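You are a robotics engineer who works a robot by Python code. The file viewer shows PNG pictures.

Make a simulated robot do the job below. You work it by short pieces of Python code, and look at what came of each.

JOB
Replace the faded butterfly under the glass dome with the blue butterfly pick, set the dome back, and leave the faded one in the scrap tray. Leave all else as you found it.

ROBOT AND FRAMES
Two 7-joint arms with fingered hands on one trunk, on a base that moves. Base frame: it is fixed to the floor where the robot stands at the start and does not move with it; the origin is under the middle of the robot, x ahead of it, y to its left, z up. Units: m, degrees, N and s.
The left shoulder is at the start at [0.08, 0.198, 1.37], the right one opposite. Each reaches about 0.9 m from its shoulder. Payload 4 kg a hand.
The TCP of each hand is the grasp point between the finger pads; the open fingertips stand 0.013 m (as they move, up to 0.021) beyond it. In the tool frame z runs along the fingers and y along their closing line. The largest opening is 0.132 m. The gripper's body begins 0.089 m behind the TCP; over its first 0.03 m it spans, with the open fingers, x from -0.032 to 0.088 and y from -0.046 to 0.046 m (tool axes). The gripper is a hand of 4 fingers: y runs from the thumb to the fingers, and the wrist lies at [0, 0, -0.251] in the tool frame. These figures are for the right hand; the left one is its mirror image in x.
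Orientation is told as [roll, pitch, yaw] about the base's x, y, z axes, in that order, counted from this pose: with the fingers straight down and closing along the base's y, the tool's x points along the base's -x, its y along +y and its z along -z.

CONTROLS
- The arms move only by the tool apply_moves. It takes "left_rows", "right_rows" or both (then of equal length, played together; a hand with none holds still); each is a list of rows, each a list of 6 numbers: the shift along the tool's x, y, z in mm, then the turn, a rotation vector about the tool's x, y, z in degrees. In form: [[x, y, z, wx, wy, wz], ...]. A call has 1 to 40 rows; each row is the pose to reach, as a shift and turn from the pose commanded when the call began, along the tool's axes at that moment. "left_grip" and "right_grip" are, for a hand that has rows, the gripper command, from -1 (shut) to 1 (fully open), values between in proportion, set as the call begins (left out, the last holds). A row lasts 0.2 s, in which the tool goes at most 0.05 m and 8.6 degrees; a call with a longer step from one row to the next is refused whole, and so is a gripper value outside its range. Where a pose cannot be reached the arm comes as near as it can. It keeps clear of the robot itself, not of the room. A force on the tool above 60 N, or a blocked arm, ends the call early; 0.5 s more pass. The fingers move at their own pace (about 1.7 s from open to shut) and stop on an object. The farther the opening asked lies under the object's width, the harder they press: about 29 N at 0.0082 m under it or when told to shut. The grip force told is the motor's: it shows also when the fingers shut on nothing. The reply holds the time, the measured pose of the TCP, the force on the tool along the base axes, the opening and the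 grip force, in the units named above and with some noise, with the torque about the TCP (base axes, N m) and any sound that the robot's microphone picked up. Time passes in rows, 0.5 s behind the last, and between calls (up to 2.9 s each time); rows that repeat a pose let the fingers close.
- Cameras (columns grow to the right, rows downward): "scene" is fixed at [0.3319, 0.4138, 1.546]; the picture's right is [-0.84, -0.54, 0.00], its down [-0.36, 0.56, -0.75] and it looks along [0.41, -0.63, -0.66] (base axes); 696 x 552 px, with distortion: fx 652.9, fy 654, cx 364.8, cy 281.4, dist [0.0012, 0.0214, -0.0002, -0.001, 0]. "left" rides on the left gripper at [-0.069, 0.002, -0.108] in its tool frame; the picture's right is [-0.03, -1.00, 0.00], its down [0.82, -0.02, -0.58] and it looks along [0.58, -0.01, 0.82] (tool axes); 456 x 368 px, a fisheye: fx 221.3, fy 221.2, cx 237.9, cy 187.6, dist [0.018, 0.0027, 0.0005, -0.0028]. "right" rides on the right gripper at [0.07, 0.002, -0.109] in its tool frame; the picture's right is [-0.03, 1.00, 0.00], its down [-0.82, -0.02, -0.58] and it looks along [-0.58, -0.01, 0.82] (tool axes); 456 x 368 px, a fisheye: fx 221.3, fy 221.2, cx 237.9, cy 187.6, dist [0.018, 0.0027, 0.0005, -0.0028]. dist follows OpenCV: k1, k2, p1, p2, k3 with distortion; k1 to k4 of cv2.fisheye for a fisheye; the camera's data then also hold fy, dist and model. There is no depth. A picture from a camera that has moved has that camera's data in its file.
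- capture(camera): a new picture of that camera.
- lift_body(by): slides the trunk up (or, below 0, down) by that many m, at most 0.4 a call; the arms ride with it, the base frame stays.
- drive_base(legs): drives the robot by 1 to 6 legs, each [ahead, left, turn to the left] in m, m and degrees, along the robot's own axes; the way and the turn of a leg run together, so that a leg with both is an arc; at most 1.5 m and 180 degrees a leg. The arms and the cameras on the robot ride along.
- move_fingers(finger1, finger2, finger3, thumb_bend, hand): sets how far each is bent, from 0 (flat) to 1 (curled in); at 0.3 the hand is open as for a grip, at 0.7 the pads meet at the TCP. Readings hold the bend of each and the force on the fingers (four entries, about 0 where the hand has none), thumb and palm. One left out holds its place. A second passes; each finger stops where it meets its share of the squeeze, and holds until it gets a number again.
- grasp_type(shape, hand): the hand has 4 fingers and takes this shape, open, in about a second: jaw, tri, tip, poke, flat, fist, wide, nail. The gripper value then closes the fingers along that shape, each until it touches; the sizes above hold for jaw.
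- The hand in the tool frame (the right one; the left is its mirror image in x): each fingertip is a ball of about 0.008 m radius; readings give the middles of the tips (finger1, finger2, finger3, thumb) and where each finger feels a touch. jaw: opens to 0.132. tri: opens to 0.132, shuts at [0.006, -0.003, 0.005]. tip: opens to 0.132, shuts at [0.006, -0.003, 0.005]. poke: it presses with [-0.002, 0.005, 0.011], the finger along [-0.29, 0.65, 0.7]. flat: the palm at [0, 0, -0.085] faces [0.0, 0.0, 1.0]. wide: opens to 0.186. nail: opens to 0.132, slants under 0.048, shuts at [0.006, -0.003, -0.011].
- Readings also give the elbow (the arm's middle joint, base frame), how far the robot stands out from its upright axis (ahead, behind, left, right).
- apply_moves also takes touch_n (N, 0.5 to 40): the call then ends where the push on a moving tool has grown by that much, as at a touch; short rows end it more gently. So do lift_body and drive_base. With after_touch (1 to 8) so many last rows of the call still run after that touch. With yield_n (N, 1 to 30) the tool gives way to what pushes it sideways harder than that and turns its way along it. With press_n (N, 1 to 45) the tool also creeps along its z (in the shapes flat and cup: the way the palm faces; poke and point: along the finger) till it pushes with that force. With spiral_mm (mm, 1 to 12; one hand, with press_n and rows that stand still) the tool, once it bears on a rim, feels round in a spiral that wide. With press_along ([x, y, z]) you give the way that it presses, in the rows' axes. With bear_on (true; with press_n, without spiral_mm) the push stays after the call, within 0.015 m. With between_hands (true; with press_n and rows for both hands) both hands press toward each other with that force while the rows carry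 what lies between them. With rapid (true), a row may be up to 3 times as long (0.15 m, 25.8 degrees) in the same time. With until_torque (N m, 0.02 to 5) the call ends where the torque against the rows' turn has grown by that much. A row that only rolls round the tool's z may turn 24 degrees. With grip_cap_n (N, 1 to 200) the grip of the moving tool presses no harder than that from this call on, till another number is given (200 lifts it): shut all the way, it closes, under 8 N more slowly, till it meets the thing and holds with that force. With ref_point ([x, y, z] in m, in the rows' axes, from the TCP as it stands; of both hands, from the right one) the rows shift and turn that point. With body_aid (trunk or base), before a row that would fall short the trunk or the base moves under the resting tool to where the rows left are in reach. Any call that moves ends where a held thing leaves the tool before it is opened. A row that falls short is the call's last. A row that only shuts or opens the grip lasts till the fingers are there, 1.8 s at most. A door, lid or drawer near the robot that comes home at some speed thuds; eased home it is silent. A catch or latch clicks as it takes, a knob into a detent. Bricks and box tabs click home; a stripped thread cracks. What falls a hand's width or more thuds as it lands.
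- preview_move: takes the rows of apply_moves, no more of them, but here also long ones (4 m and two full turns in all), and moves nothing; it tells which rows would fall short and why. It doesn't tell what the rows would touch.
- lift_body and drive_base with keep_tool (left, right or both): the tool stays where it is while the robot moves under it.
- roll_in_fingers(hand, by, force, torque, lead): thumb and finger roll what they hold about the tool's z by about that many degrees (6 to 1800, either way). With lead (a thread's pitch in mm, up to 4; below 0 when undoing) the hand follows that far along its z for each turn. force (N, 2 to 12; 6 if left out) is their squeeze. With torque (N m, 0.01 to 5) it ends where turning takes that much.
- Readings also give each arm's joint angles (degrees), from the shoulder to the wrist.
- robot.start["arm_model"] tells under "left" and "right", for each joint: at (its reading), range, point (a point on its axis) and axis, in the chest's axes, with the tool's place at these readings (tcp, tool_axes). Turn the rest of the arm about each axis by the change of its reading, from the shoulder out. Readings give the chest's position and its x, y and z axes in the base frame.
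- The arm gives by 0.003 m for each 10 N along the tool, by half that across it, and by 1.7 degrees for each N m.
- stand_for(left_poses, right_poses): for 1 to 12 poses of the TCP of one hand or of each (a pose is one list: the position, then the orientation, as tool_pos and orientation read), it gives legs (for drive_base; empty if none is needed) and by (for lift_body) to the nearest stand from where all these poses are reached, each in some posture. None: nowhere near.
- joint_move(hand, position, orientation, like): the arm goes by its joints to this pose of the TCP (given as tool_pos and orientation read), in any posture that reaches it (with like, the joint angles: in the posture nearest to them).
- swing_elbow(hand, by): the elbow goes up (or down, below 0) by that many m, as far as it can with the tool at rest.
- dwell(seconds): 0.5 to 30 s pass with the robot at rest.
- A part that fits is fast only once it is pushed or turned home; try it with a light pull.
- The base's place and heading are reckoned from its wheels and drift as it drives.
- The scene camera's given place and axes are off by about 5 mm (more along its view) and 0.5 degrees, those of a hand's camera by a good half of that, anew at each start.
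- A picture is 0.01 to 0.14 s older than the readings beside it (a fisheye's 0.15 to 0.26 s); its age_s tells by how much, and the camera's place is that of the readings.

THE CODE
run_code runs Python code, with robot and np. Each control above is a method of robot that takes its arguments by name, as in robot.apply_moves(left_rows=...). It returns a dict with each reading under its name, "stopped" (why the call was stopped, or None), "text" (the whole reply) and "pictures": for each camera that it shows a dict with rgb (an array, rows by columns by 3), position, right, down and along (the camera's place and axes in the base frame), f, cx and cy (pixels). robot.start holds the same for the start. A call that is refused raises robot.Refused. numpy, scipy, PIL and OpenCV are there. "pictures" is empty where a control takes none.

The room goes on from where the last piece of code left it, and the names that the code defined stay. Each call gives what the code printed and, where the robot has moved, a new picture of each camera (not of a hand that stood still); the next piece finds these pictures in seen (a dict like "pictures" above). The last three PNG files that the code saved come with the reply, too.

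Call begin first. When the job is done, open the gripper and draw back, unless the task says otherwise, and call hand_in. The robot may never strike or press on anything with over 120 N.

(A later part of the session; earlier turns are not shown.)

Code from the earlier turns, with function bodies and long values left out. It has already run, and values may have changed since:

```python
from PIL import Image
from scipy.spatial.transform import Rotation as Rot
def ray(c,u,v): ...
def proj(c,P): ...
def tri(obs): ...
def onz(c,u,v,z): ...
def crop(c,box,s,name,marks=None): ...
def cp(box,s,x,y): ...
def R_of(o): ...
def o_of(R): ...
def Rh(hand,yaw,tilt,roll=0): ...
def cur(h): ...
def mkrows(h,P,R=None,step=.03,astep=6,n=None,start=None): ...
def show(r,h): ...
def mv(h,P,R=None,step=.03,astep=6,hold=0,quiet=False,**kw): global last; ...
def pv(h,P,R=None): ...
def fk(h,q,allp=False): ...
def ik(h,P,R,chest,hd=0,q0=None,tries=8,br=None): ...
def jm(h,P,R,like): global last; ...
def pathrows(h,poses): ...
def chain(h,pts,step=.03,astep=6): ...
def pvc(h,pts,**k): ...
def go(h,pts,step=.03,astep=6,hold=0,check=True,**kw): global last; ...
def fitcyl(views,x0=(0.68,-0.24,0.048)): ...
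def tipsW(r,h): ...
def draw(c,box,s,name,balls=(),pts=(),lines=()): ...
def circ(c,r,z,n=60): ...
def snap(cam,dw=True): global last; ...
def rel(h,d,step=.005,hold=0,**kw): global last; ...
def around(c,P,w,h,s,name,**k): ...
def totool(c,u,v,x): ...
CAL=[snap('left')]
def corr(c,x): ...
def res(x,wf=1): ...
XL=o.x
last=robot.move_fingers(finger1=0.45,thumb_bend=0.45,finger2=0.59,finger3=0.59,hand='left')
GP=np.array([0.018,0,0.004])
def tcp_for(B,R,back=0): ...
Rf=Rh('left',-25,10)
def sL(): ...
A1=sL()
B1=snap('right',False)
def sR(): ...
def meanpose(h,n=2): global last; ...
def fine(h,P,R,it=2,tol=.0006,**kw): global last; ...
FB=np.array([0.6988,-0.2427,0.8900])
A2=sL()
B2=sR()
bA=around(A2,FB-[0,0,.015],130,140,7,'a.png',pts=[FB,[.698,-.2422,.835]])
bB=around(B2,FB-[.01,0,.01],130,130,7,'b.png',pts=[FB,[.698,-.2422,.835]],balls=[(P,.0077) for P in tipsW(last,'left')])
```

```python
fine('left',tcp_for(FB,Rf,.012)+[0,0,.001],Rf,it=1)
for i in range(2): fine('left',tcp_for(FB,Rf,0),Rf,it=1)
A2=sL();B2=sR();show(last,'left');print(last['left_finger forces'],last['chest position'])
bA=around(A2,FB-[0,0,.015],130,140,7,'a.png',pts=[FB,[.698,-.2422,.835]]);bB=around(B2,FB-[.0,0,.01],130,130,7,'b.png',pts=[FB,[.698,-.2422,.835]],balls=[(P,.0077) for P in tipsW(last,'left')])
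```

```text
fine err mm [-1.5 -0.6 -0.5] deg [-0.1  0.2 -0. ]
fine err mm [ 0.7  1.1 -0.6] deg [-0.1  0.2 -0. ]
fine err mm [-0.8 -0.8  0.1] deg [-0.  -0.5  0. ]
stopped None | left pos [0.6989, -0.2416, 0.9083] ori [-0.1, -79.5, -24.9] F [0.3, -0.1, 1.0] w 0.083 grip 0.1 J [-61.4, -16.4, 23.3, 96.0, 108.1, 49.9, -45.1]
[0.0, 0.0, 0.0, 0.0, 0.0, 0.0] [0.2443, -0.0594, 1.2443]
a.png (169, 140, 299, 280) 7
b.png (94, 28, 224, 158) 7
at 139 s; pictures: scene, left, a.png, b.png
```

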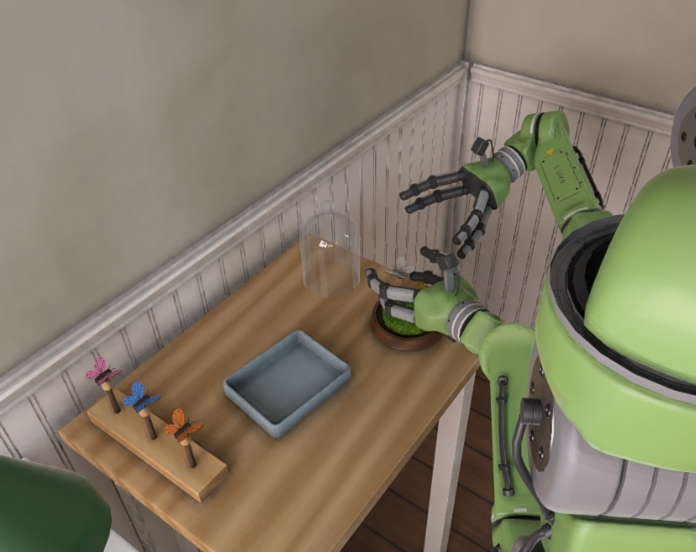

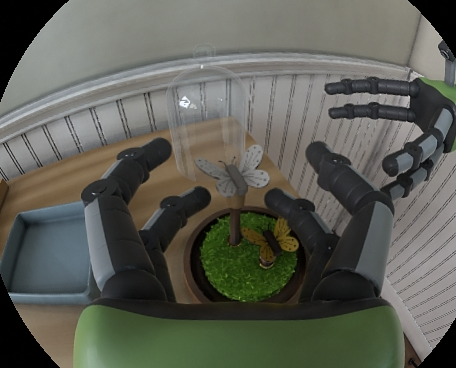

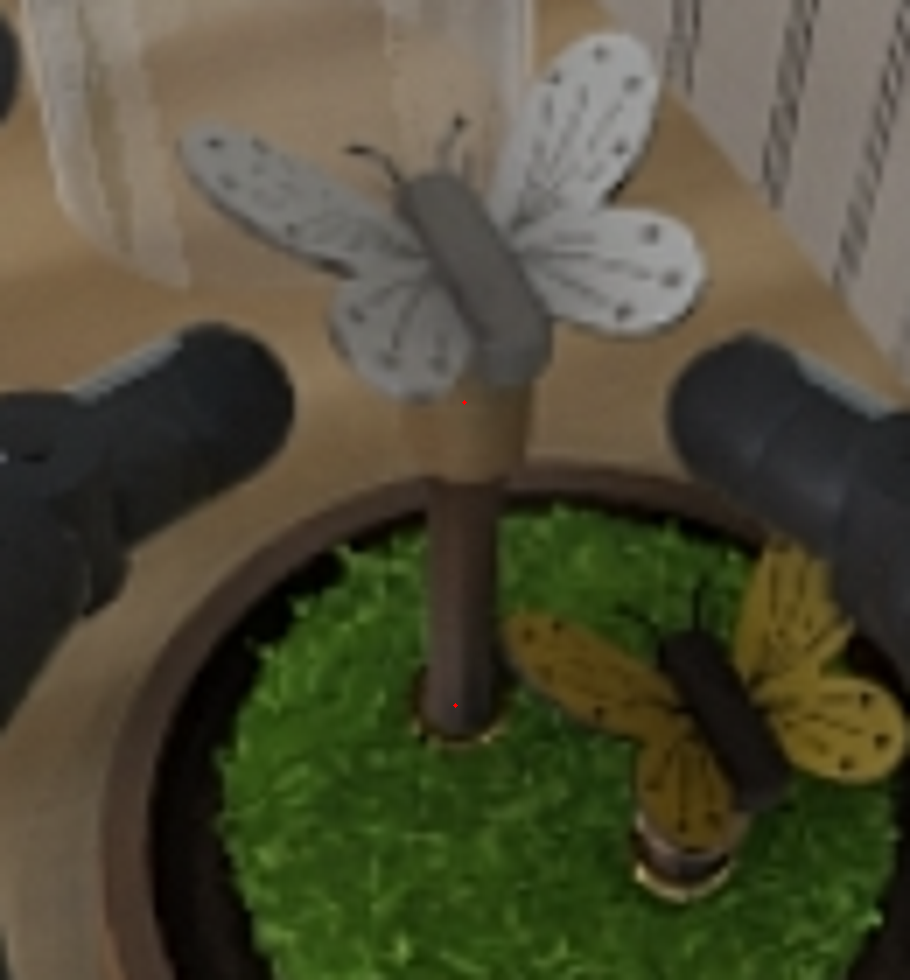

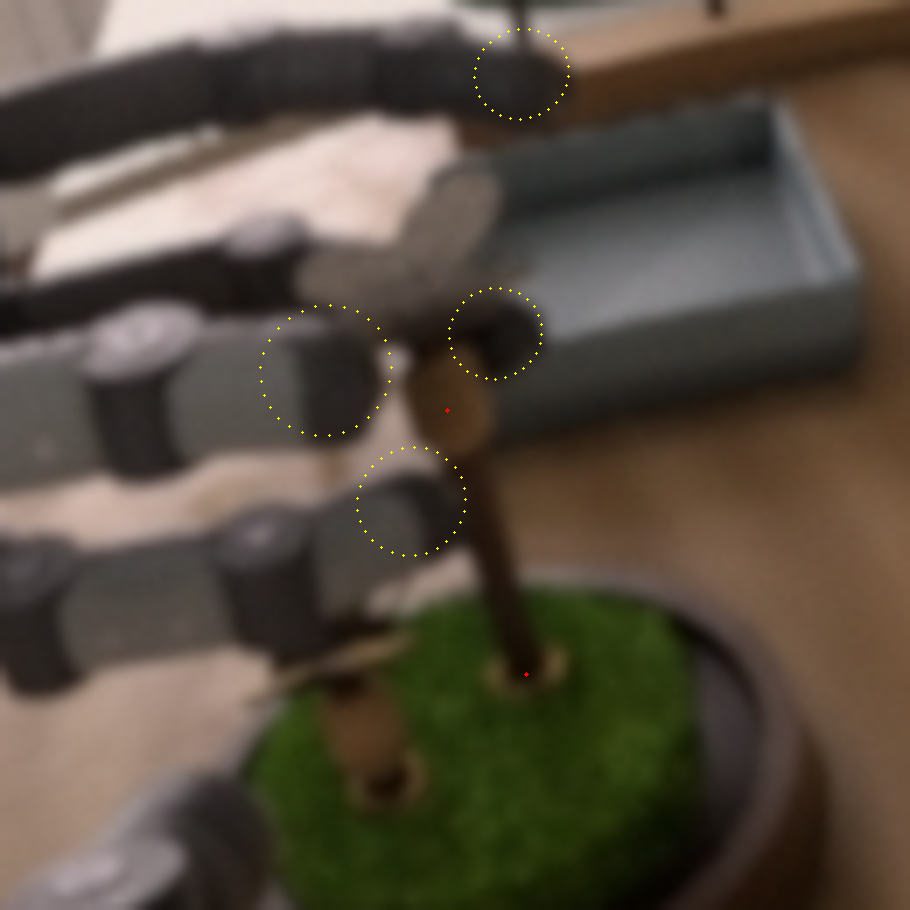

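```python
def fing(**k):
    global last
    last=robot.move_fingers(hand='left',**k);info()
def info():
    for k in last:
        if k.startswith('left') and any(w in k for w in ('bend','finger','touch','width','force','tool_pos')) or 'sound' in k: print('  ',k,last[k])
fing(finger2=0.63,finger3=0.63)
fing(finger2=0.74,finger3=0.74)
A3=sL();B3=sR();info()
bA=around(A3,FB-[0,0,.015],130,140,7,'a.png',pts=[FB,[.698,-.2422,.835]]);bB=around(B3,FB-[.0,0,.01],130,130,7,'b.png',pts=[FB,[.698,-.2422,.835]])
```

```text
left_tool_pos [0.6989, -0.2416, 0.9083]
   left_force [0.1, -0.3, 0.3]
   left_mean force [0.17, 0.01, -0.05]
   left_width 0.083
   left_finger_force 0.1
   left_bend [0.45, 0.63, 0.63, 0.46]
   left_finger forces [0.1, 0.0, 0.0, 0.1, 0.0, 0.1]
   left_fingertips [[-0.0185, 0.0494, 0.0041], [0.0182, 0.0203, 0.0052], [0.0184, -0.021, 0.0052], [-0.018, -0.0487, 0.0048]]
   left_tool_pos [0.699, -0.2415, 0.9082]
   left_force [0.5, 0.0, -1.4]
   left_mean force [0.53, 0.33, -0.1]
   left_width 0.083
   left_finger_force 2.4
   left_bend [0.45, 0.67, 0.69, 0.46]
   left_finger forces [0.0, 3.0, 2.4, 0.0, 0.0, 0.1]
   left_fingertips [[-0.0185, 0.0494, 0.0041], [0.0183, 0.0147, 0.0035], [0.0174, -0.0122, 0.0039], [-0.018, -0.0487, 0.0048]]
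   left_touch [None, [0.0182, 0.0074, 0.0039], [0.0185, -0.0052, 0.0048], None]
   left_tool_pos [0.699, -0.2416, 0.9082]
   left_force [-0.1, 0.4, 0.1]
   left_mean force [0.05, 0.4, 0.35]
   left_width 0.083
   left_finger_force 2.6
   left_bend [0.45, 0.67, 0.69, 0.46]
   left_finger forces [0.0, 3.1, 2.5, 0.0, 0.1, 0.0]
   left_fingertips [[-0.0185, 0.0494, 0.0041], [0.0183, 0.0147, 0.0035], [0.0182, -0.0118, 0.0028], [-0.018, -0.0487, 0.0048]]
   left_touch [None, [0.0183, 0.0076, 0.0041], [0.0181, -0.0054, 0.0042], None]
a.png (169, 140, 299, 280) 7
b.png (94, 28, 224, 158) 7
at 141 s; pictures: scene, a.png, b.png
```

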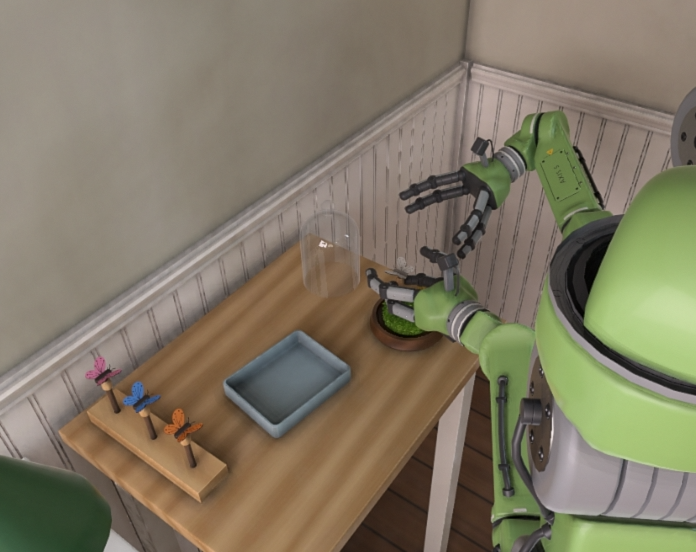

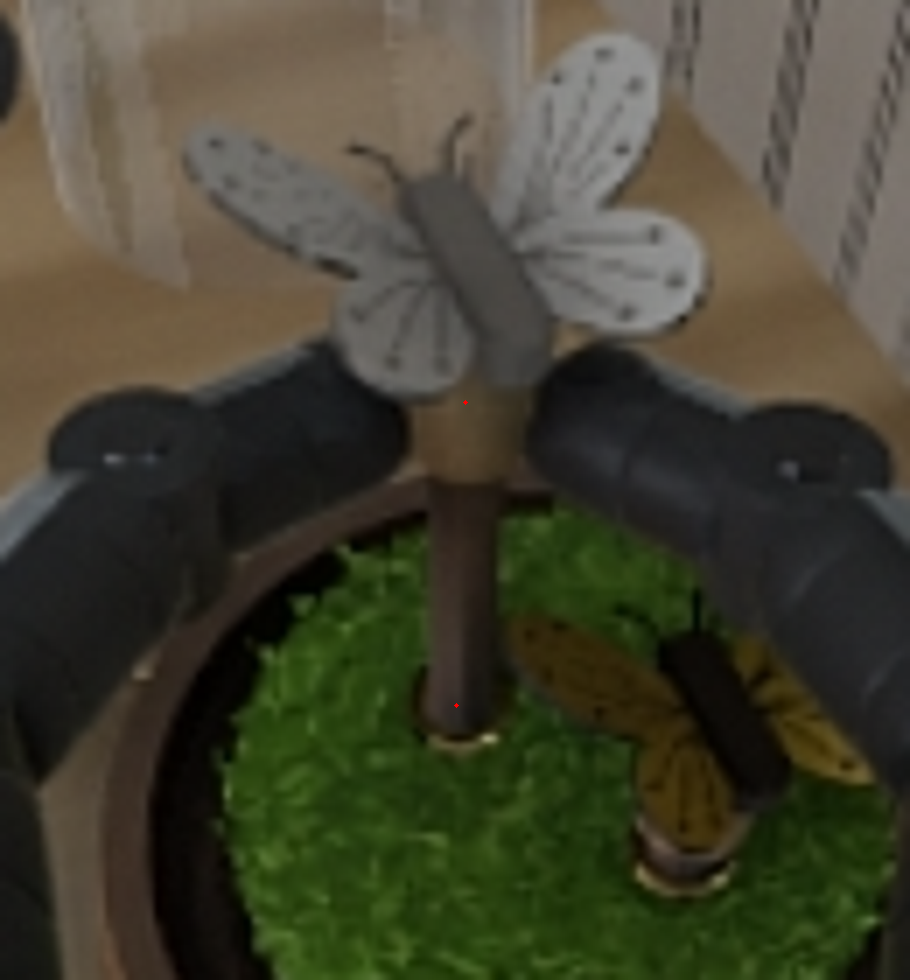

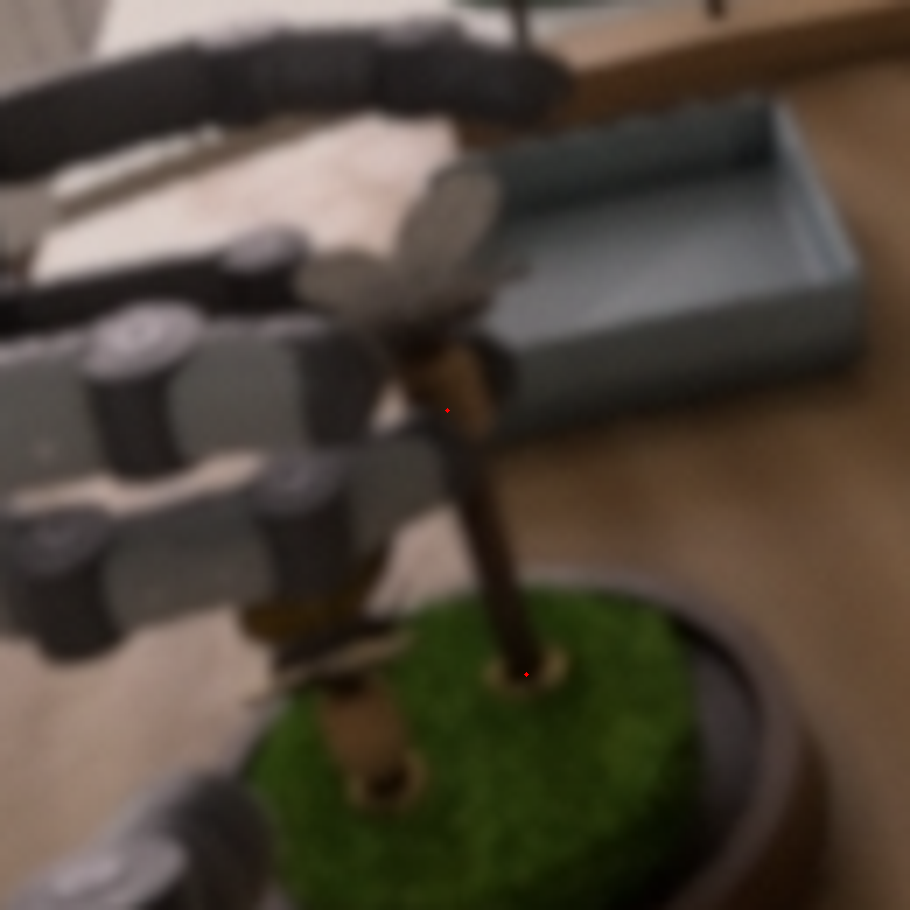

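```python
last=robot.apply_moves(left_rows=[[0]*6]*2,grip_cap_n=22)
fing(finger2=0.78,finger3=0.78)
HOLD_P,HOLD_R=meanpose('left');print(HOLD_P);A3=sL();B3=sR()
rel('left',[0,0,.008],step=.001,hold=3,touch_n=5)
A4=sL();B4=sR();info()
bA=around(A4,FB-[0,0,.015],130,140,7,'a.png');bB=around(B4,FB-[.0,0,.01],130,130,7,'b.png')
```

```text
left_tool_pos [0.6993, -0.2417, 0.9082]
   left_force [1.5, 0.7, -0.7]
   left_mean force [0.97, -0.13, -0.01]
   left_width 0.083
   left_finger_force 7.1
   left_bend [0.45, 0.68, 0.69, 0.46]
   left_finger forces [0.0, 6.9, 6.5, 0.0, 0.1, 0.0]
   left_fingertips [[-0.0185, 0.0494, 0.0041], [0.0175, 0.0132, 0.0034], [0.0178, -0.0111, 0.0029], [-0.018, -0.0487, 0.0048]]
   left_touch [None, [0.0177, 0.0078, 0.0039], [0.0182, -0.0041, 0.0039], None]
[ 0.6992 -0.2417  0.9082]
stopped None | left pos [0.6978, -0.2419, 0.9139] ori [-0.1, -79.5, -25.0] F [-0.3, 0.4, 0.5] w 0.083 grip 6.8 J [-61.2, -16.7, 24.3, 96.6, 109.2, 50.6, -47.0]
    left_mean force [-0.23, -0.06, -0.25]
    left_finger forces [0.0, 6.7, 6.7, 0.0, 0.0, 0.0]
    left_touch [None, [0.0182, 0.0077, 0.0029], [0.0181, -0.0049, 0.0025], None]
   left_tool_pos [0.6978, -0.2419, 0.9139]
   left_force [-0.8, -0.1, 0.5]
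   left_mean force [0.11, -0.25, -0.1]
   left_width 0.083
   left_finger_force 7.1
   left_bend [0.45, 0.68, 0.69, 0.46]
   left_finger forces [0.1, 6.7, 6.7, 0.0, 0.1, 0.0]
   left_fingertips [[-0.0185, 0.0494, 0.0041], [0.0175, 0.0132, 0.0034], [0.0178, -0.0111, 0.0029], [-0.018, -0.0487, 0.0048]]
   left_touch [None, [0.0181, 0.0082, 0.0032], [0.0179, -0.0049, 0.003], None]
a.png (169, 147, 299, 287) 7
b.png (94, 28, 224, 158) 7
at 147 s; pictures: scene, left, a.png, b.png
```

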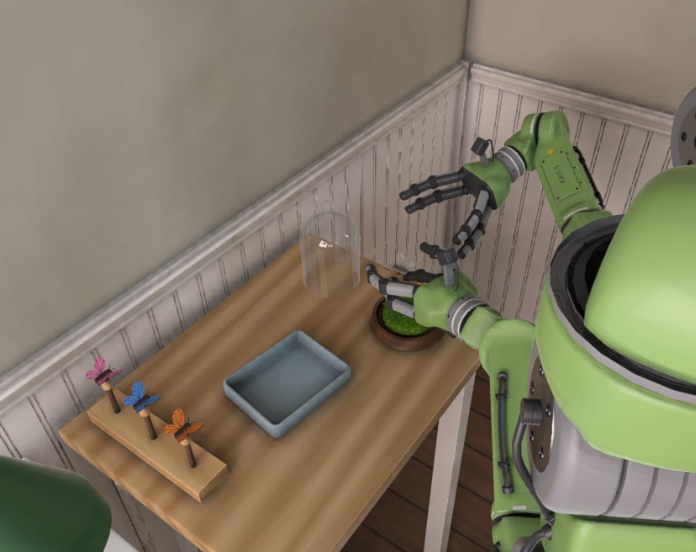

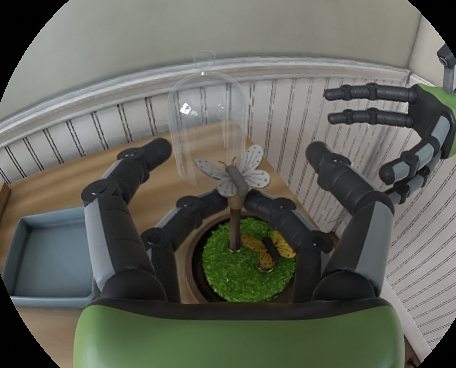

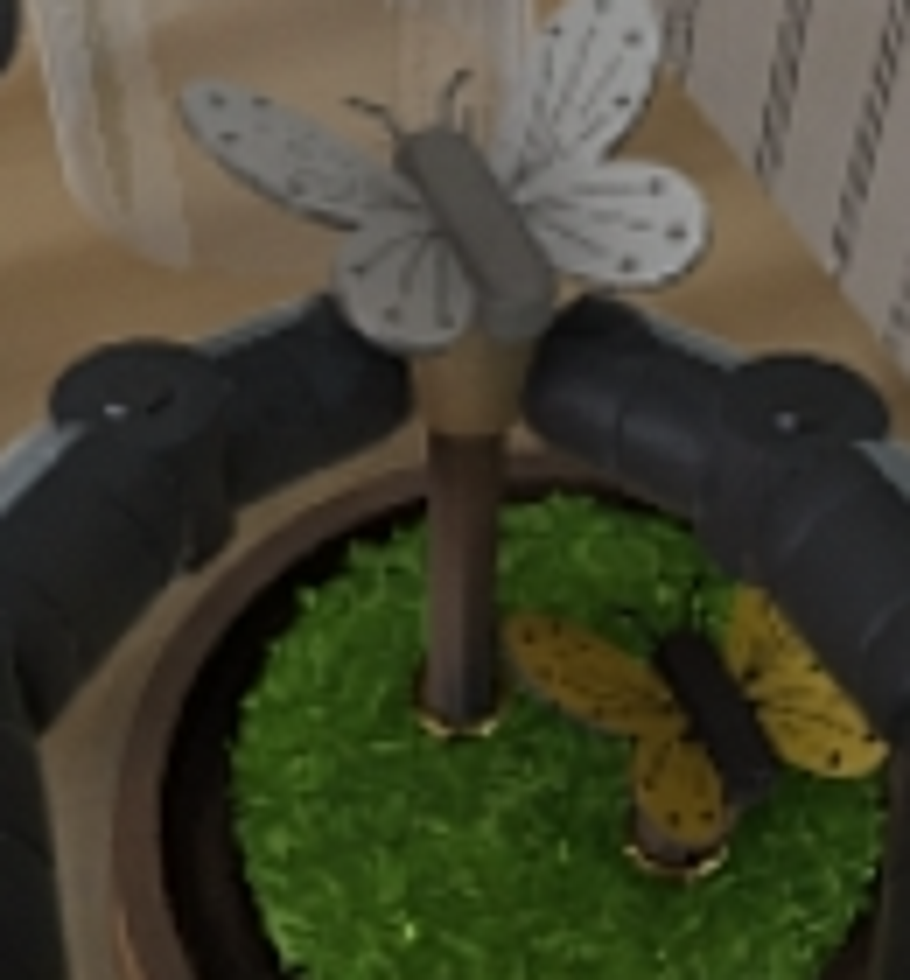

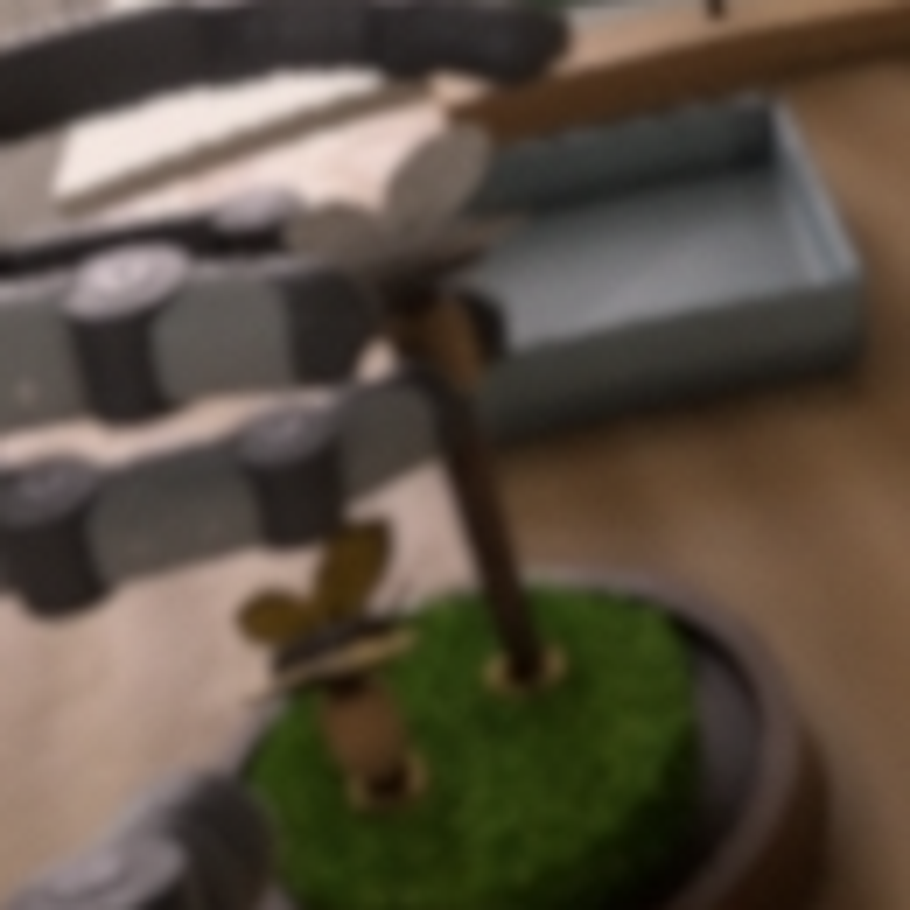

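```python
rel('left',[0.0006,0,.014],step=.0015,hold=3,touch_n=4)
A5=sL();B5=sR()
rel('left',[0,0,.014],step=.0015,hold=3,touch_n=4)
A6=sL();B6=sR()
bx=(174,160,304,300);by=(104,8,214,148)
def pair(A,B,name,bx=bx,by=by,s=6):
    f=lambda c,b:np.array(Image.fromarray(c['rgb']).crop(b).resize(((b[2]-b[0])*s,(b[3]-b[1])*s),Image.BICUBIC))
    Image.fromarray(np.hstack([f(A,bx),f(B,by)])).save(name)
pair(A5,B5,'a.png');pair(A6,B6,'b.png')
```

```text
stopped None | left pos [0.6991, -0.242, 0.9316] ori [-0.1, -79.5, -25.0] F [0.3, 0.0, -0.2] w 0.083 grip 6.5 J [-61.2, -17.3, 26.2, 97.8, 110.9, 52.2, -50.5]
    left_mean force [-0.36, -0.1, -0.02]
    left_finger forces [0.1, 6.7, 6.6, 0.1, 0.0, 0.1]
    left_touch [None, [0.0172, 0.0078, 0.0032], [0.0179, -0.0046, 0.0035], None]
stopped None | left pos [0.6997, -0.2423, 0.9447] ori [-0.1, -79.5, -25.0] F [1.0, 0.1, -0.3] w 0.083 grip 6.8 J [-61.1, -17.8, 28.0, 98.9, 112.4, 53.8, -53.7]
    left_mean force [-0.02, 0.16, -0.16]
    left_finger forces [0.0, 6.7, 6.7, 0.0, 0.0, 0.0]
    left_touch [None, [0.0179, 0.0088, 0.0023], [0.0178, -0.005, 0.003], None]
at 154 s; pictures: scene, left, a.png, b.png
```

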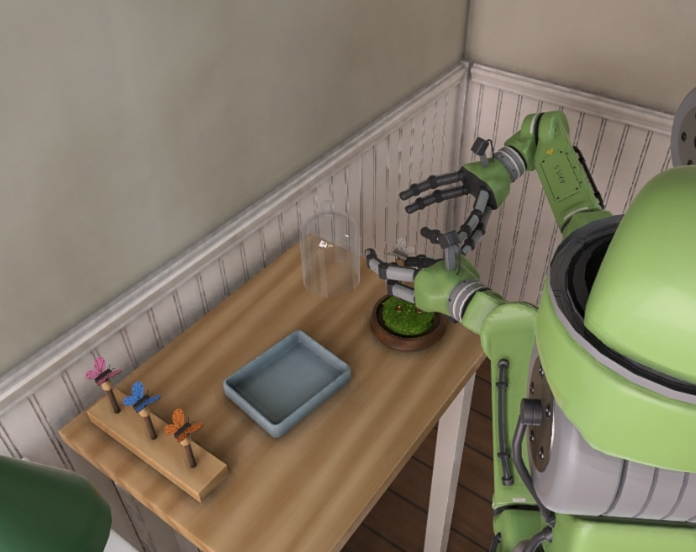

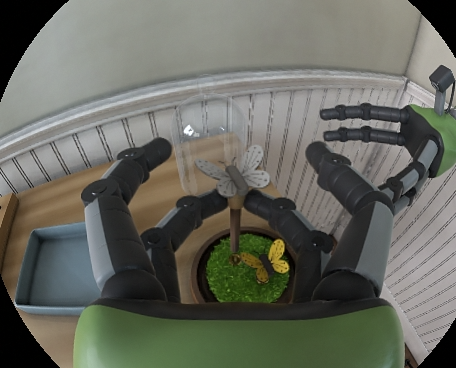

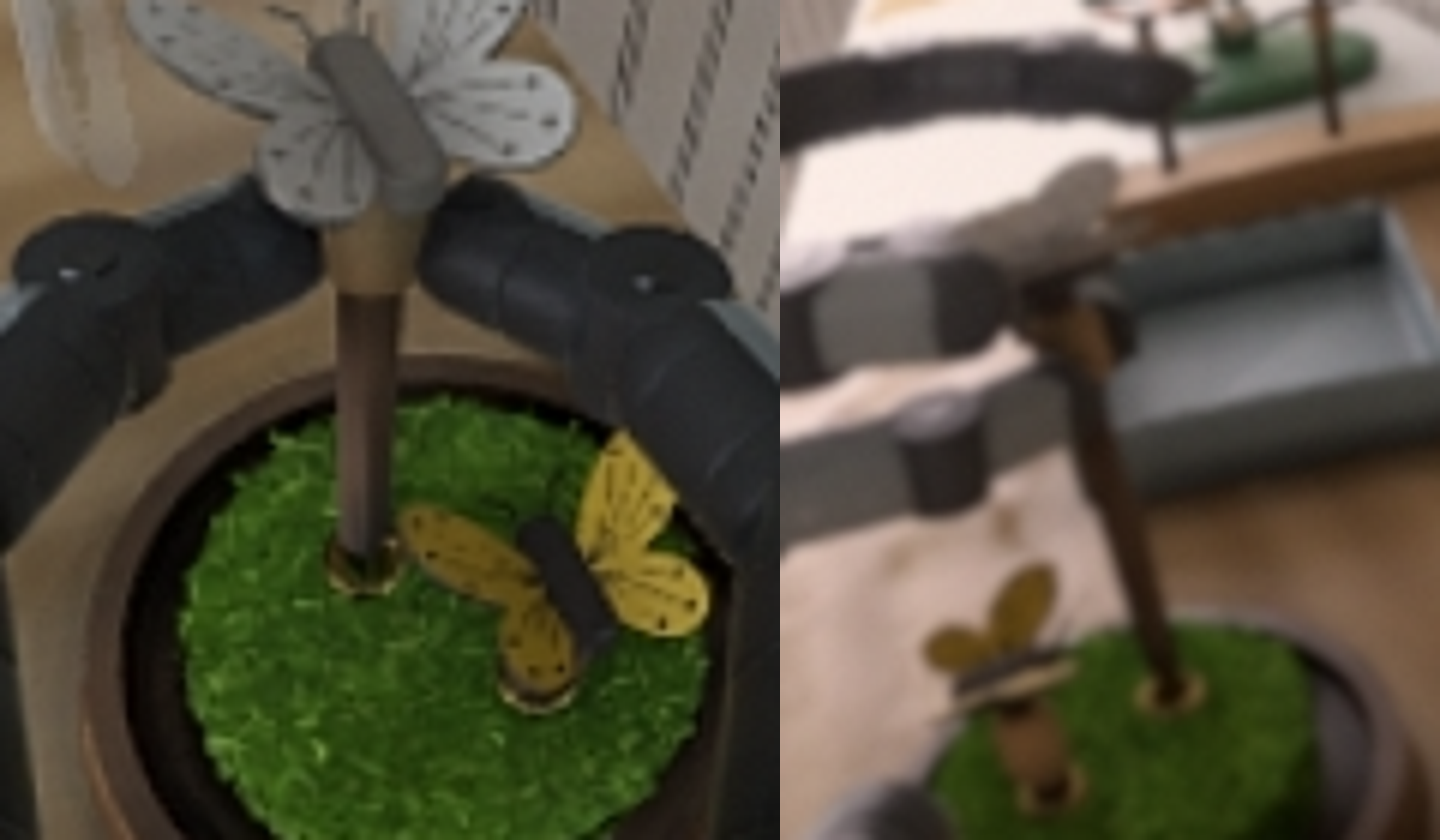

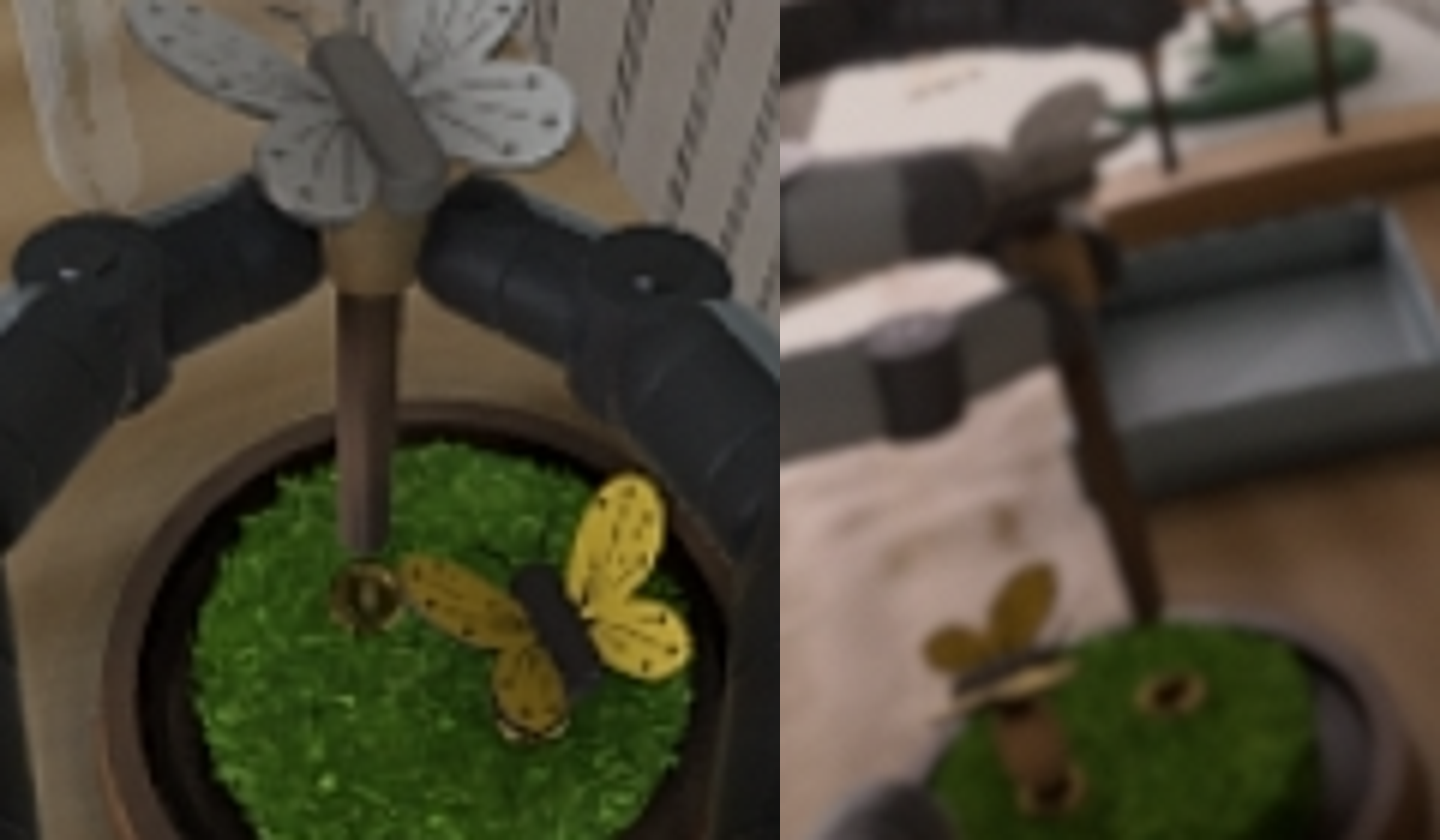

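```python
print('hole',tri([(A6,*cp(bx,6,367,597)),(B6,*cp(by,6,1170-780,692))]))
print('tip',tri([(A6,*cp(bx,6,364,548)),(B6,*cp(by,6,1149-780,620))]))
rel('left',[0,0,.055],step=.005,touch_n=4)
go('left',[([0.73,-0.13,1.01],Rh('left',0,15)),([0.74,-0.06,1.0],Rh('left',20,25))],step=.015,astep=4)
T1=sL();info()
crop(T1,(90,100,390,320),4,'a.png')
C0=corr(CAL[0],XL);crop(C0,(100,150,300,300),5,'b.png')
```

```text
hole (array([ 0.6979, -0.2423,  0.8364]), [0.0004, 0.0004])
tip (array([ 0.6982, -0.2415,  0.8544]), [0.0006, 0.0006])
stopped None | left pos [0.6998, -0.241, 0.9983] ori [-0.1, -79.4, -25.0] F [0.4, -0.2, -0.7] w 0.083 grip 6.6 J [-61.1, -18.4, 34.7, 101.9, 116.4, 60.7, -65.1]
    left_finger forces [0.1, 6.7, 6.6, 0.0, 0.0, 0.0]
    left_touch [None, [0.0178, 0.0068, 0.0027], [0.0184, -0.0048, 0.0025], None]
every row is in reach
stopped None | left pos [0.7399, -0.0599, 1.0021] ori [-0.7, -65.3, 21.0] F [0.6, 0.6, 0.4] w 0.083 grip 6.5 J [-54.0, -14.3, 45.2, 95.8, 81.6, 113.6, -76.4]
   left_tool_pos [0.74, -0.06, 1.0019]
   left_force [1.0, -0.5, -0.8]
   left_mean force [-0.26, -0.06, 0.09]
   left_width 0.083
   left_finger_force 6.8
   left_bend [0.45, 0.68, 0.69, 0.46]
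   left_finger forces [0.0, 6.7, 6.6, 0.1, 0.1, 0.0]
   left_fingertips [[-0.0185, 0.0494, 0.0041], [0.0175, 0.0132, 0.0034], [0.0178, -0.0111, 0.0029], [-0.018, -0.0487, 0.0048]]
   left_touch [None, [0.0181, 0.0088, 0.0031], [0.0177, -0.0054, 0.0029], None]
at 161 s; pictures: scene, left, a.png, b.png
```

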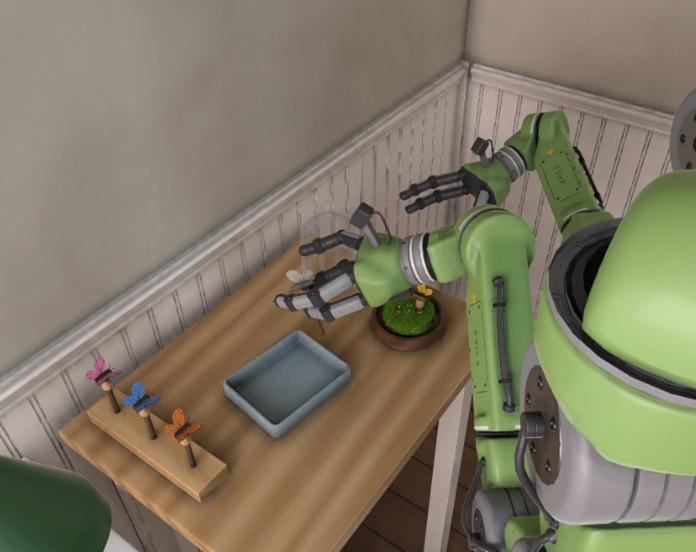

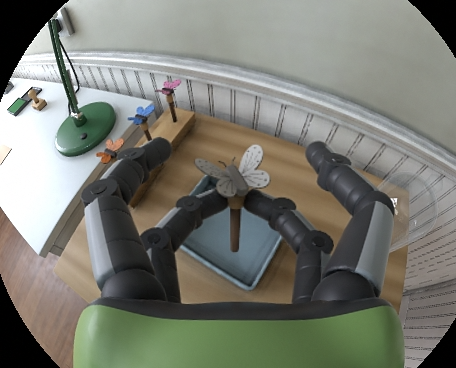

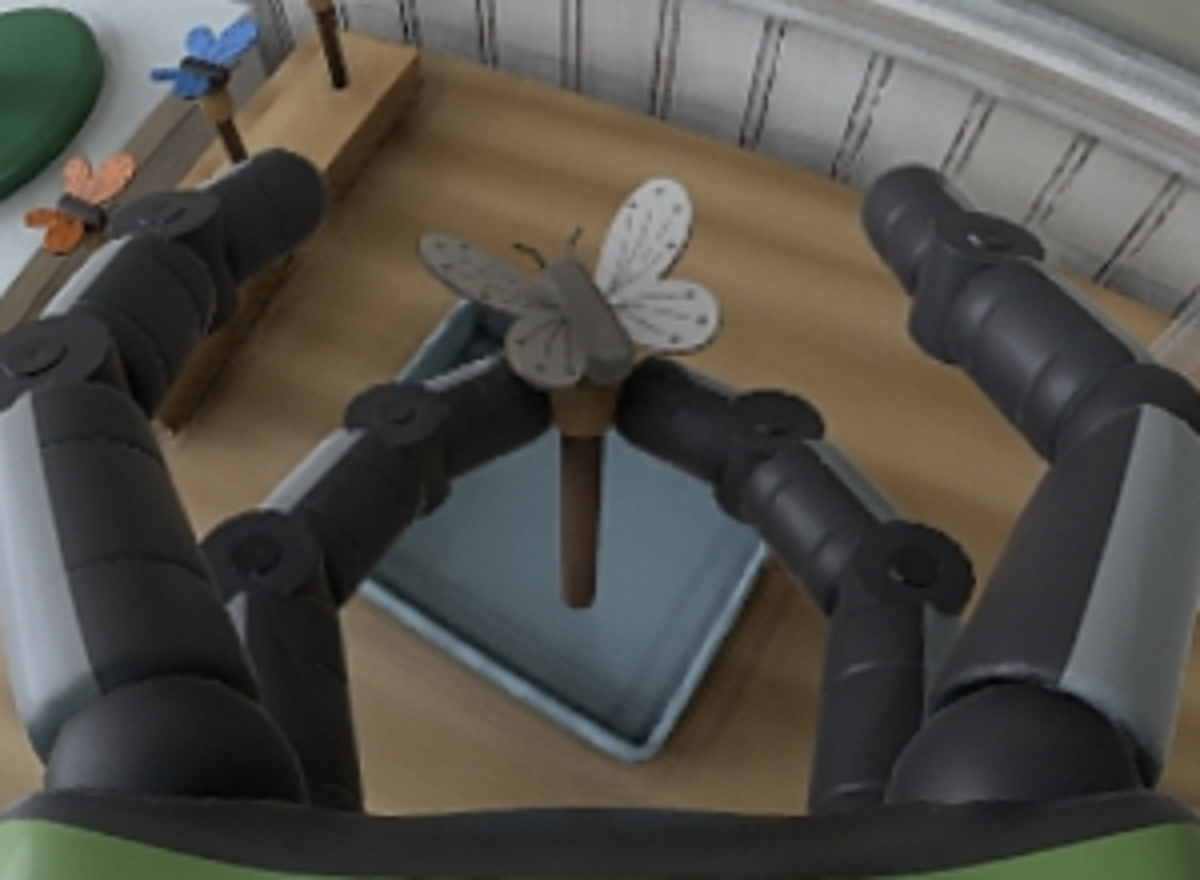

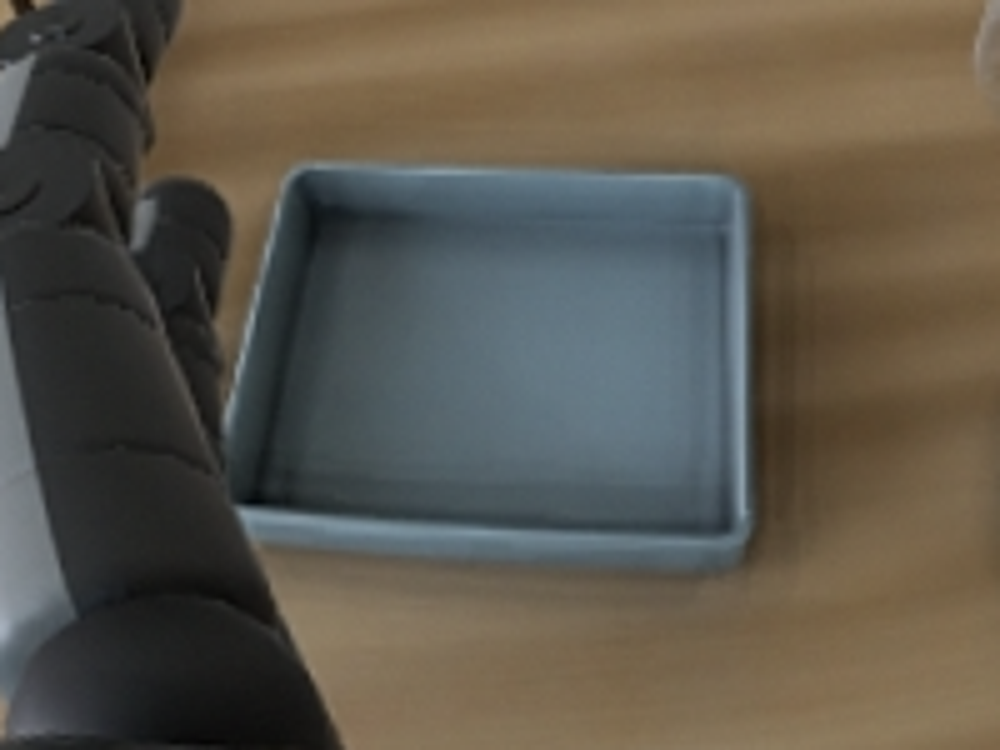

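```python
P,e=tri([(C0,*cp((100,150),5,742,533)),(T1,*cp((90,100),4,640,755)),(B6,*cp(by,6,1440-780,372))]);print(P,e)
print(tri([(C0,*cp((100,150),5,742,533)),(T1,*cp((90,100),4,640,755))]))
print(tri([(C0,*cp((100,150),5,293,168)),(B6,*cp(by,6,1385-780,207))]))
zr=0.832
TC=np.array([onz(C0,*cp((100,150),5,*q),zr) for q in [(287,166),(746,178),(747,538),(212,508)]]);print(TC,TC.mean(0),np.linalg.norm(TC-np.roll(TC,1,0),axis=1))
print('table',onz(C0,*cp((100,150),5,738,568),0.802), 'floor',onz(C0,*cp((100,150),5,727,230),0.806),onz(C0,*cp((100,150),5,315,212),0.806))
for y,t in [(80,85),(80,75),(65,80)]:
    Rt=Rh('left',y,t)
    pvc('left',[([0.765,-0.04,0.96],Rt),([0.768,-0.02,0.835],Rt)],astep=7)
```

```text
[ 0.7354 -0.1091  0.8136] [0.0308, 0.0375, 0.068]
(array([ 0.6962, -0.0991,  0.84  ]), [0.0, 0.0])
(array([0.8322, 0.0181, 0.8302]), [0.0021, 0.0021])
[[ 0.8346  0.02    0.832 ]
 [ 0.8082 -0.1229  0.832 ]
 [ 0.6969 -0.1011  0.832 ]
 [ 0.7228  0.0398  0.832 ]] [ 0.7656 -0.041   0.832 ] [0.1135 0.1454 0.1134 0.1433]
table [ 0.6971 -0.1009  0.802 ] floor [ 0.8066 -0.1182  0.806 ] [0.8339 0.0172 0.806 ]
every row is in reach
every row is in reach
every row is in reach
at 161 s; pictures: scene
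```

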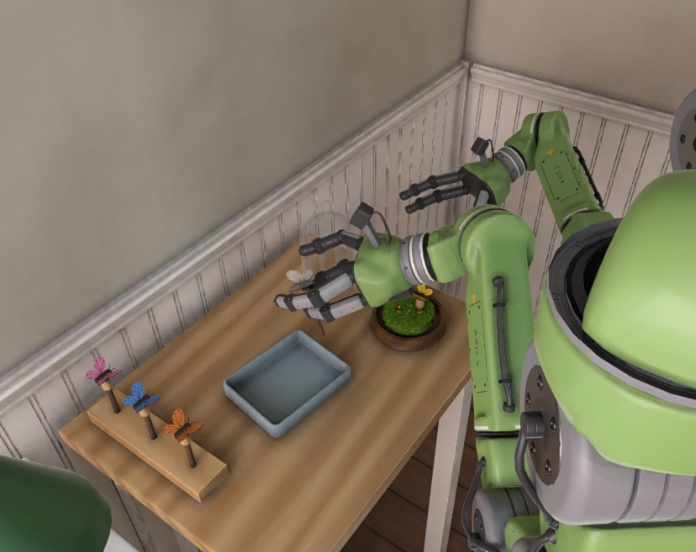

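```python
fing(finger1=0.53,thumb_bend=0.53)
Rt=Rh('left',79.5,85);ut=np.array([np.cos(np.radians(79.5)),np.sin(np.radians(79.5)),0])
BT=np.array([0.7656,-0.041,0])+0.016*ut
go('left',[(tcp_for(BT+[0,0,.95],Rt),Rt)],step=.015,astep=4)
go('left',[(tcp_for(BT+[0,0,.85],Rt),Rt)],step=.01)
T2=sL();U2=sR();info();S=snap('scene',False)
crop(T2,(90,100,390,320),4,'a.png');crop(S,(200,280,380,450),5,'b.png')
```

```text
left_tool_pos [0.74, -0.06, 1.0019]
   left_force [-0.8, 0.1, 0.2]
   left_mean force [-0.19, -0.14, -0.05]
   left_width 0.0573
   left_finger_force 6.3
   left_bend [0.53, 0.68, 0.69, 0.53]
   left_finger forces [0.1, 6.6, 6.7, 0.1, 0.0, 0.0]
   left_fingertips [[-0.018, 0.0372, 0.0049], [0.0175, 0.0132, 0.0034], [0.0178, -0.0111, 0.0029], [-0.0178, -0.0358, 0.005]]
   left_touch [None, [0.0182, 0.0082, 0.0023], [0.0181, -0.0047, 0.0028], None]
every row is in reach
stopped None | left pos [0.7703, -0.0087, 0.9542] ori [0.1, -4.8, 79.1] F [0.2, -0.3, -0.1] w 0.0572 grip 7.2 J [-20.8, 5.1, 80.1, 32.4, 99.3, 165.1, -67.9]
every row is in reach
stopped None | left pos [0.7732, -0.008, 0.8566] ori [0.2, -4.8, 79.5] F [-0.4, 0.3, -0.5] w 0.0572 grip 5.8 J [-20.5, 2.4, 62.6, 43.9, 119.6, 141.9, -46.9]
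   left_tool_pos [0.7737, -0.0081, 0.857]
   left_force [0.7, 0.5, -0.1]
   left_mean force [-0.12, 0.21, 0.03]
   left_width 0.0572
   left_finger_force 6.8
   left_bend [0.53, 0.68, 0.69, 0.53]
   left_finger forces [0.0, 6.6, 6.6, 0.0, 0.0, 0.0]
   left_fingertips [[-0.018, 0.0372, 0.0049], [0.0175, 0.0132, 0.0034], [0.0178, -0.0111, 0.0029], [-0.0178, -0.0358, 0.005]]
   left_touch [None, [0.0174, 0.0072, 0.0032], [0.0184, -0.0058, 0.0023], None]
at 169 s; pictures: scene, left, a.png, b.png
```

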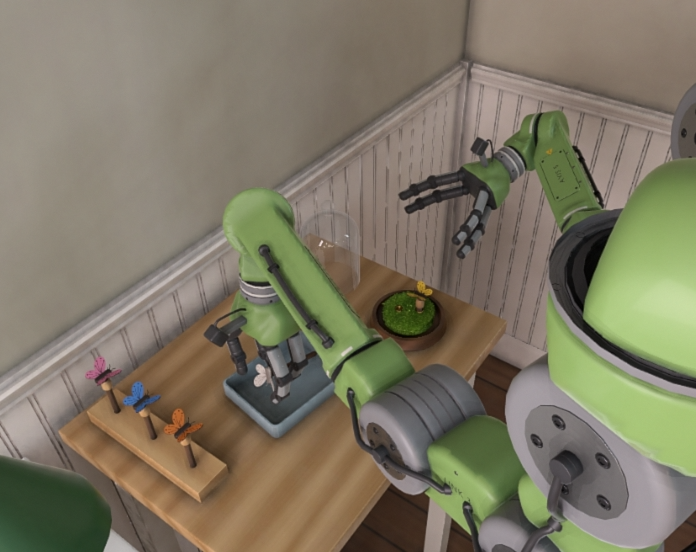

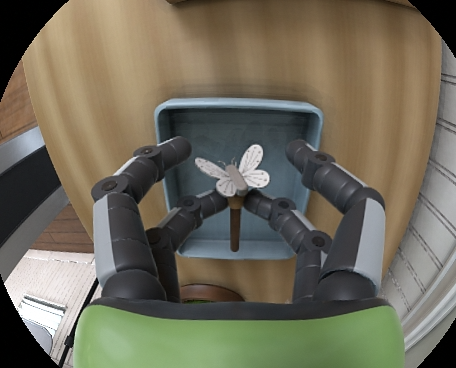

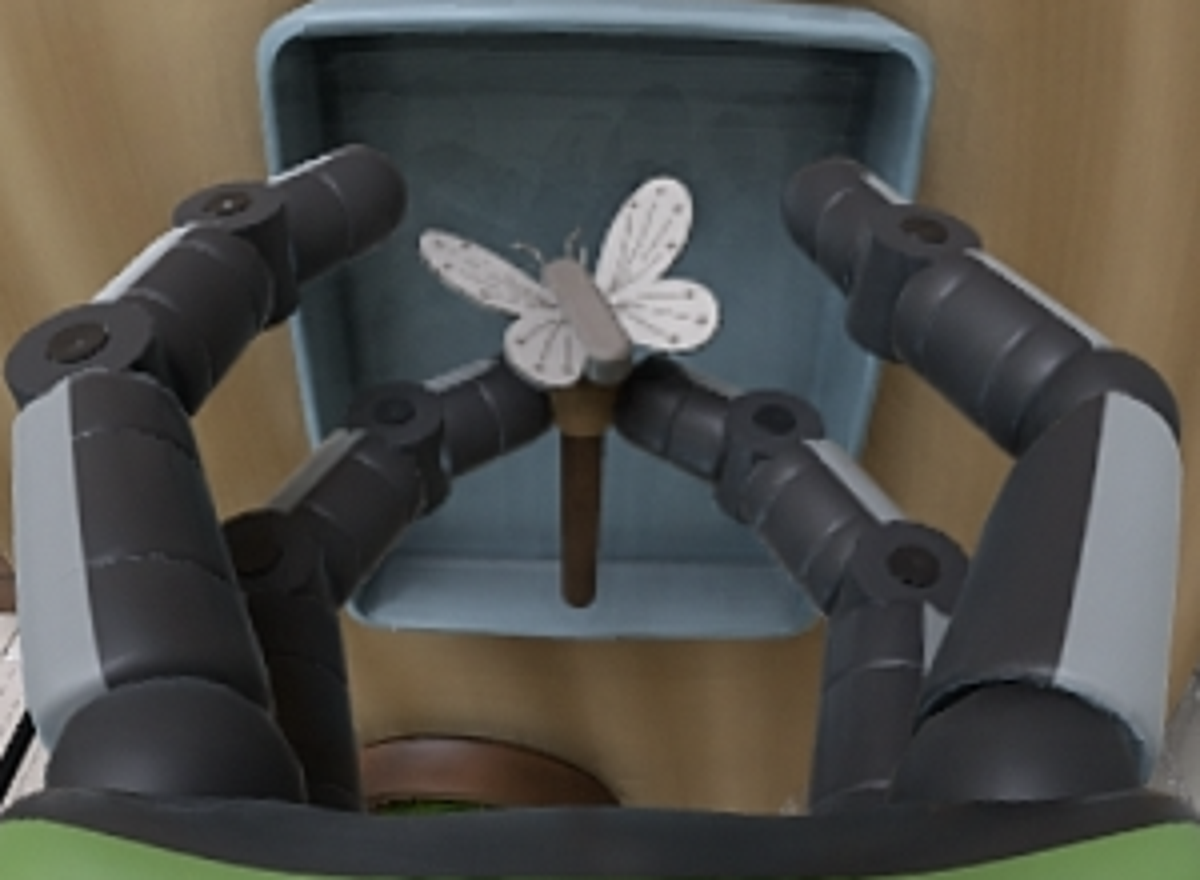

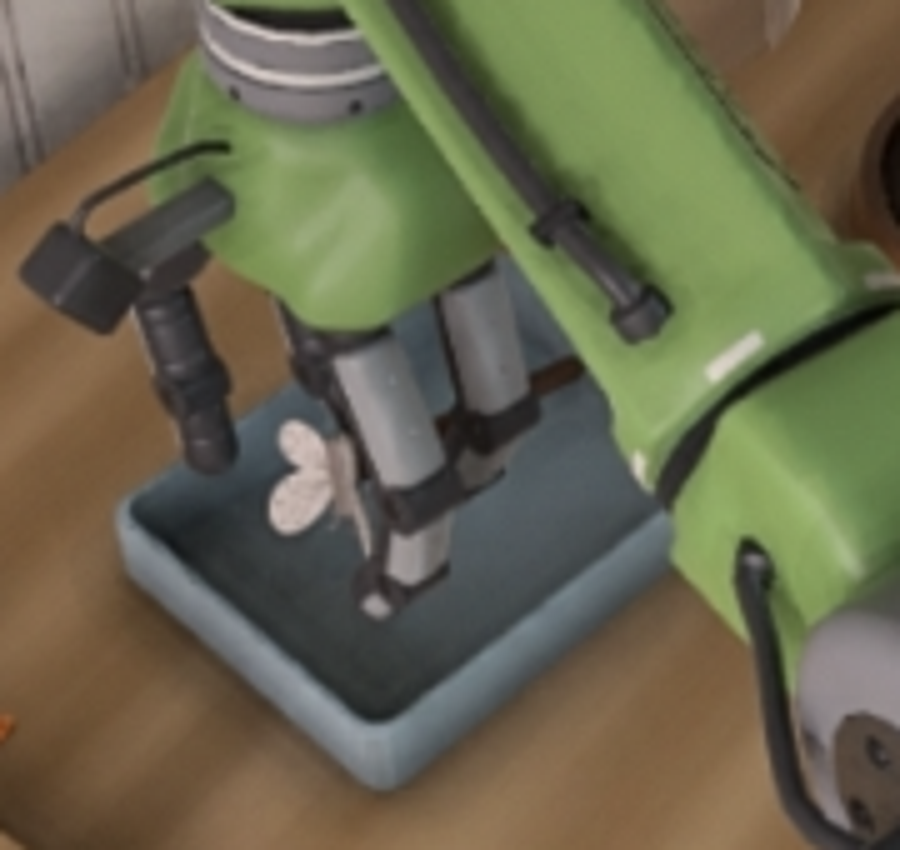

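```python
tipT=A6['tR'].T@(np.array([0.6982,-0.2415,0.8544])-A6['tp']);print(tipT)
P,R=cur('left');tipW=P+R@tipT;print(tipW)
rim=[onz(T2,*cp((90,100),4,*q),.832) for q in [(590,632),(590,18),(275,150),(920,150)]];print(np.array(rim))
print('tip margin',(tipW-rim[0])@ut,'finger margin',[(rim[1]-t)@ut for t in tipsW(last,'left')])
rel('left',[0,0,-.016],step=.002,touch_n=2.0)
T3=sL();info();crop(T3,(90,100,390,320),4,'a.png')
```

```text
[0.089  0.0001 0.0148]
[ 0.7576 -0.0941  0.8348]
[[ 0.7581 -0.1053  0.832 ]
 [ 0.7799  0.0335  0.832 ]
 [ 0.7222  0.0212  0.832 ]
 [ 0.8338  0.0039  0.832 ]]
tip margin 0.010970346168894743 finger margin [np.float64(0.02366517522326684), np.float64(0.05915917756255762), np.float64(0.0594928662956729), np.float64(0.023834783478458604)]
stopped None | left pos [0.7725, -0.0069, 0.8385] ori [0.3, -4.8, 79.5] F [-0.3, -0.8, 0.9] w 0.0572 grip 6.1 J [-20.6, 2.7, 59.3, 45.5, 121.9, 138.9, -44.5]
    left_finger forces [0.0, 6.6, 6.6, 0.0, 0.0, 0.1]
    left_touch [None, [0.0179, 0.0079, 0.0053], [0.018, -0.005, 0.0029], None]
   left_tool_pos [0.7725, -0.007, 0.8387]
   left_force [0.9, -0.4, -0.8]
   left_mean force [0.03, 0.09, 0.06]
   left_width 0.0572
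   left_finger_force 6.6
   left_bend [0.53, 0.68, 0.69, 0.53]
   left_finger forces [0.1, 6.7, 6.5, 0.0, 0.1, 0.0]
   left_fingertips [[-0.018, 0.0372, 0.0049], [0.0175, 0.0132, 0.0034], [0.0178, -0.0111, 0.0029], [-0.0178, -0.0358, 0.005]]
   left_touch [None, [0.0179, 0.0078, 0.0036], [0.0175, -0.0051, 0.0031], None]
at 172 s; pictures: scene, left, a.png
```

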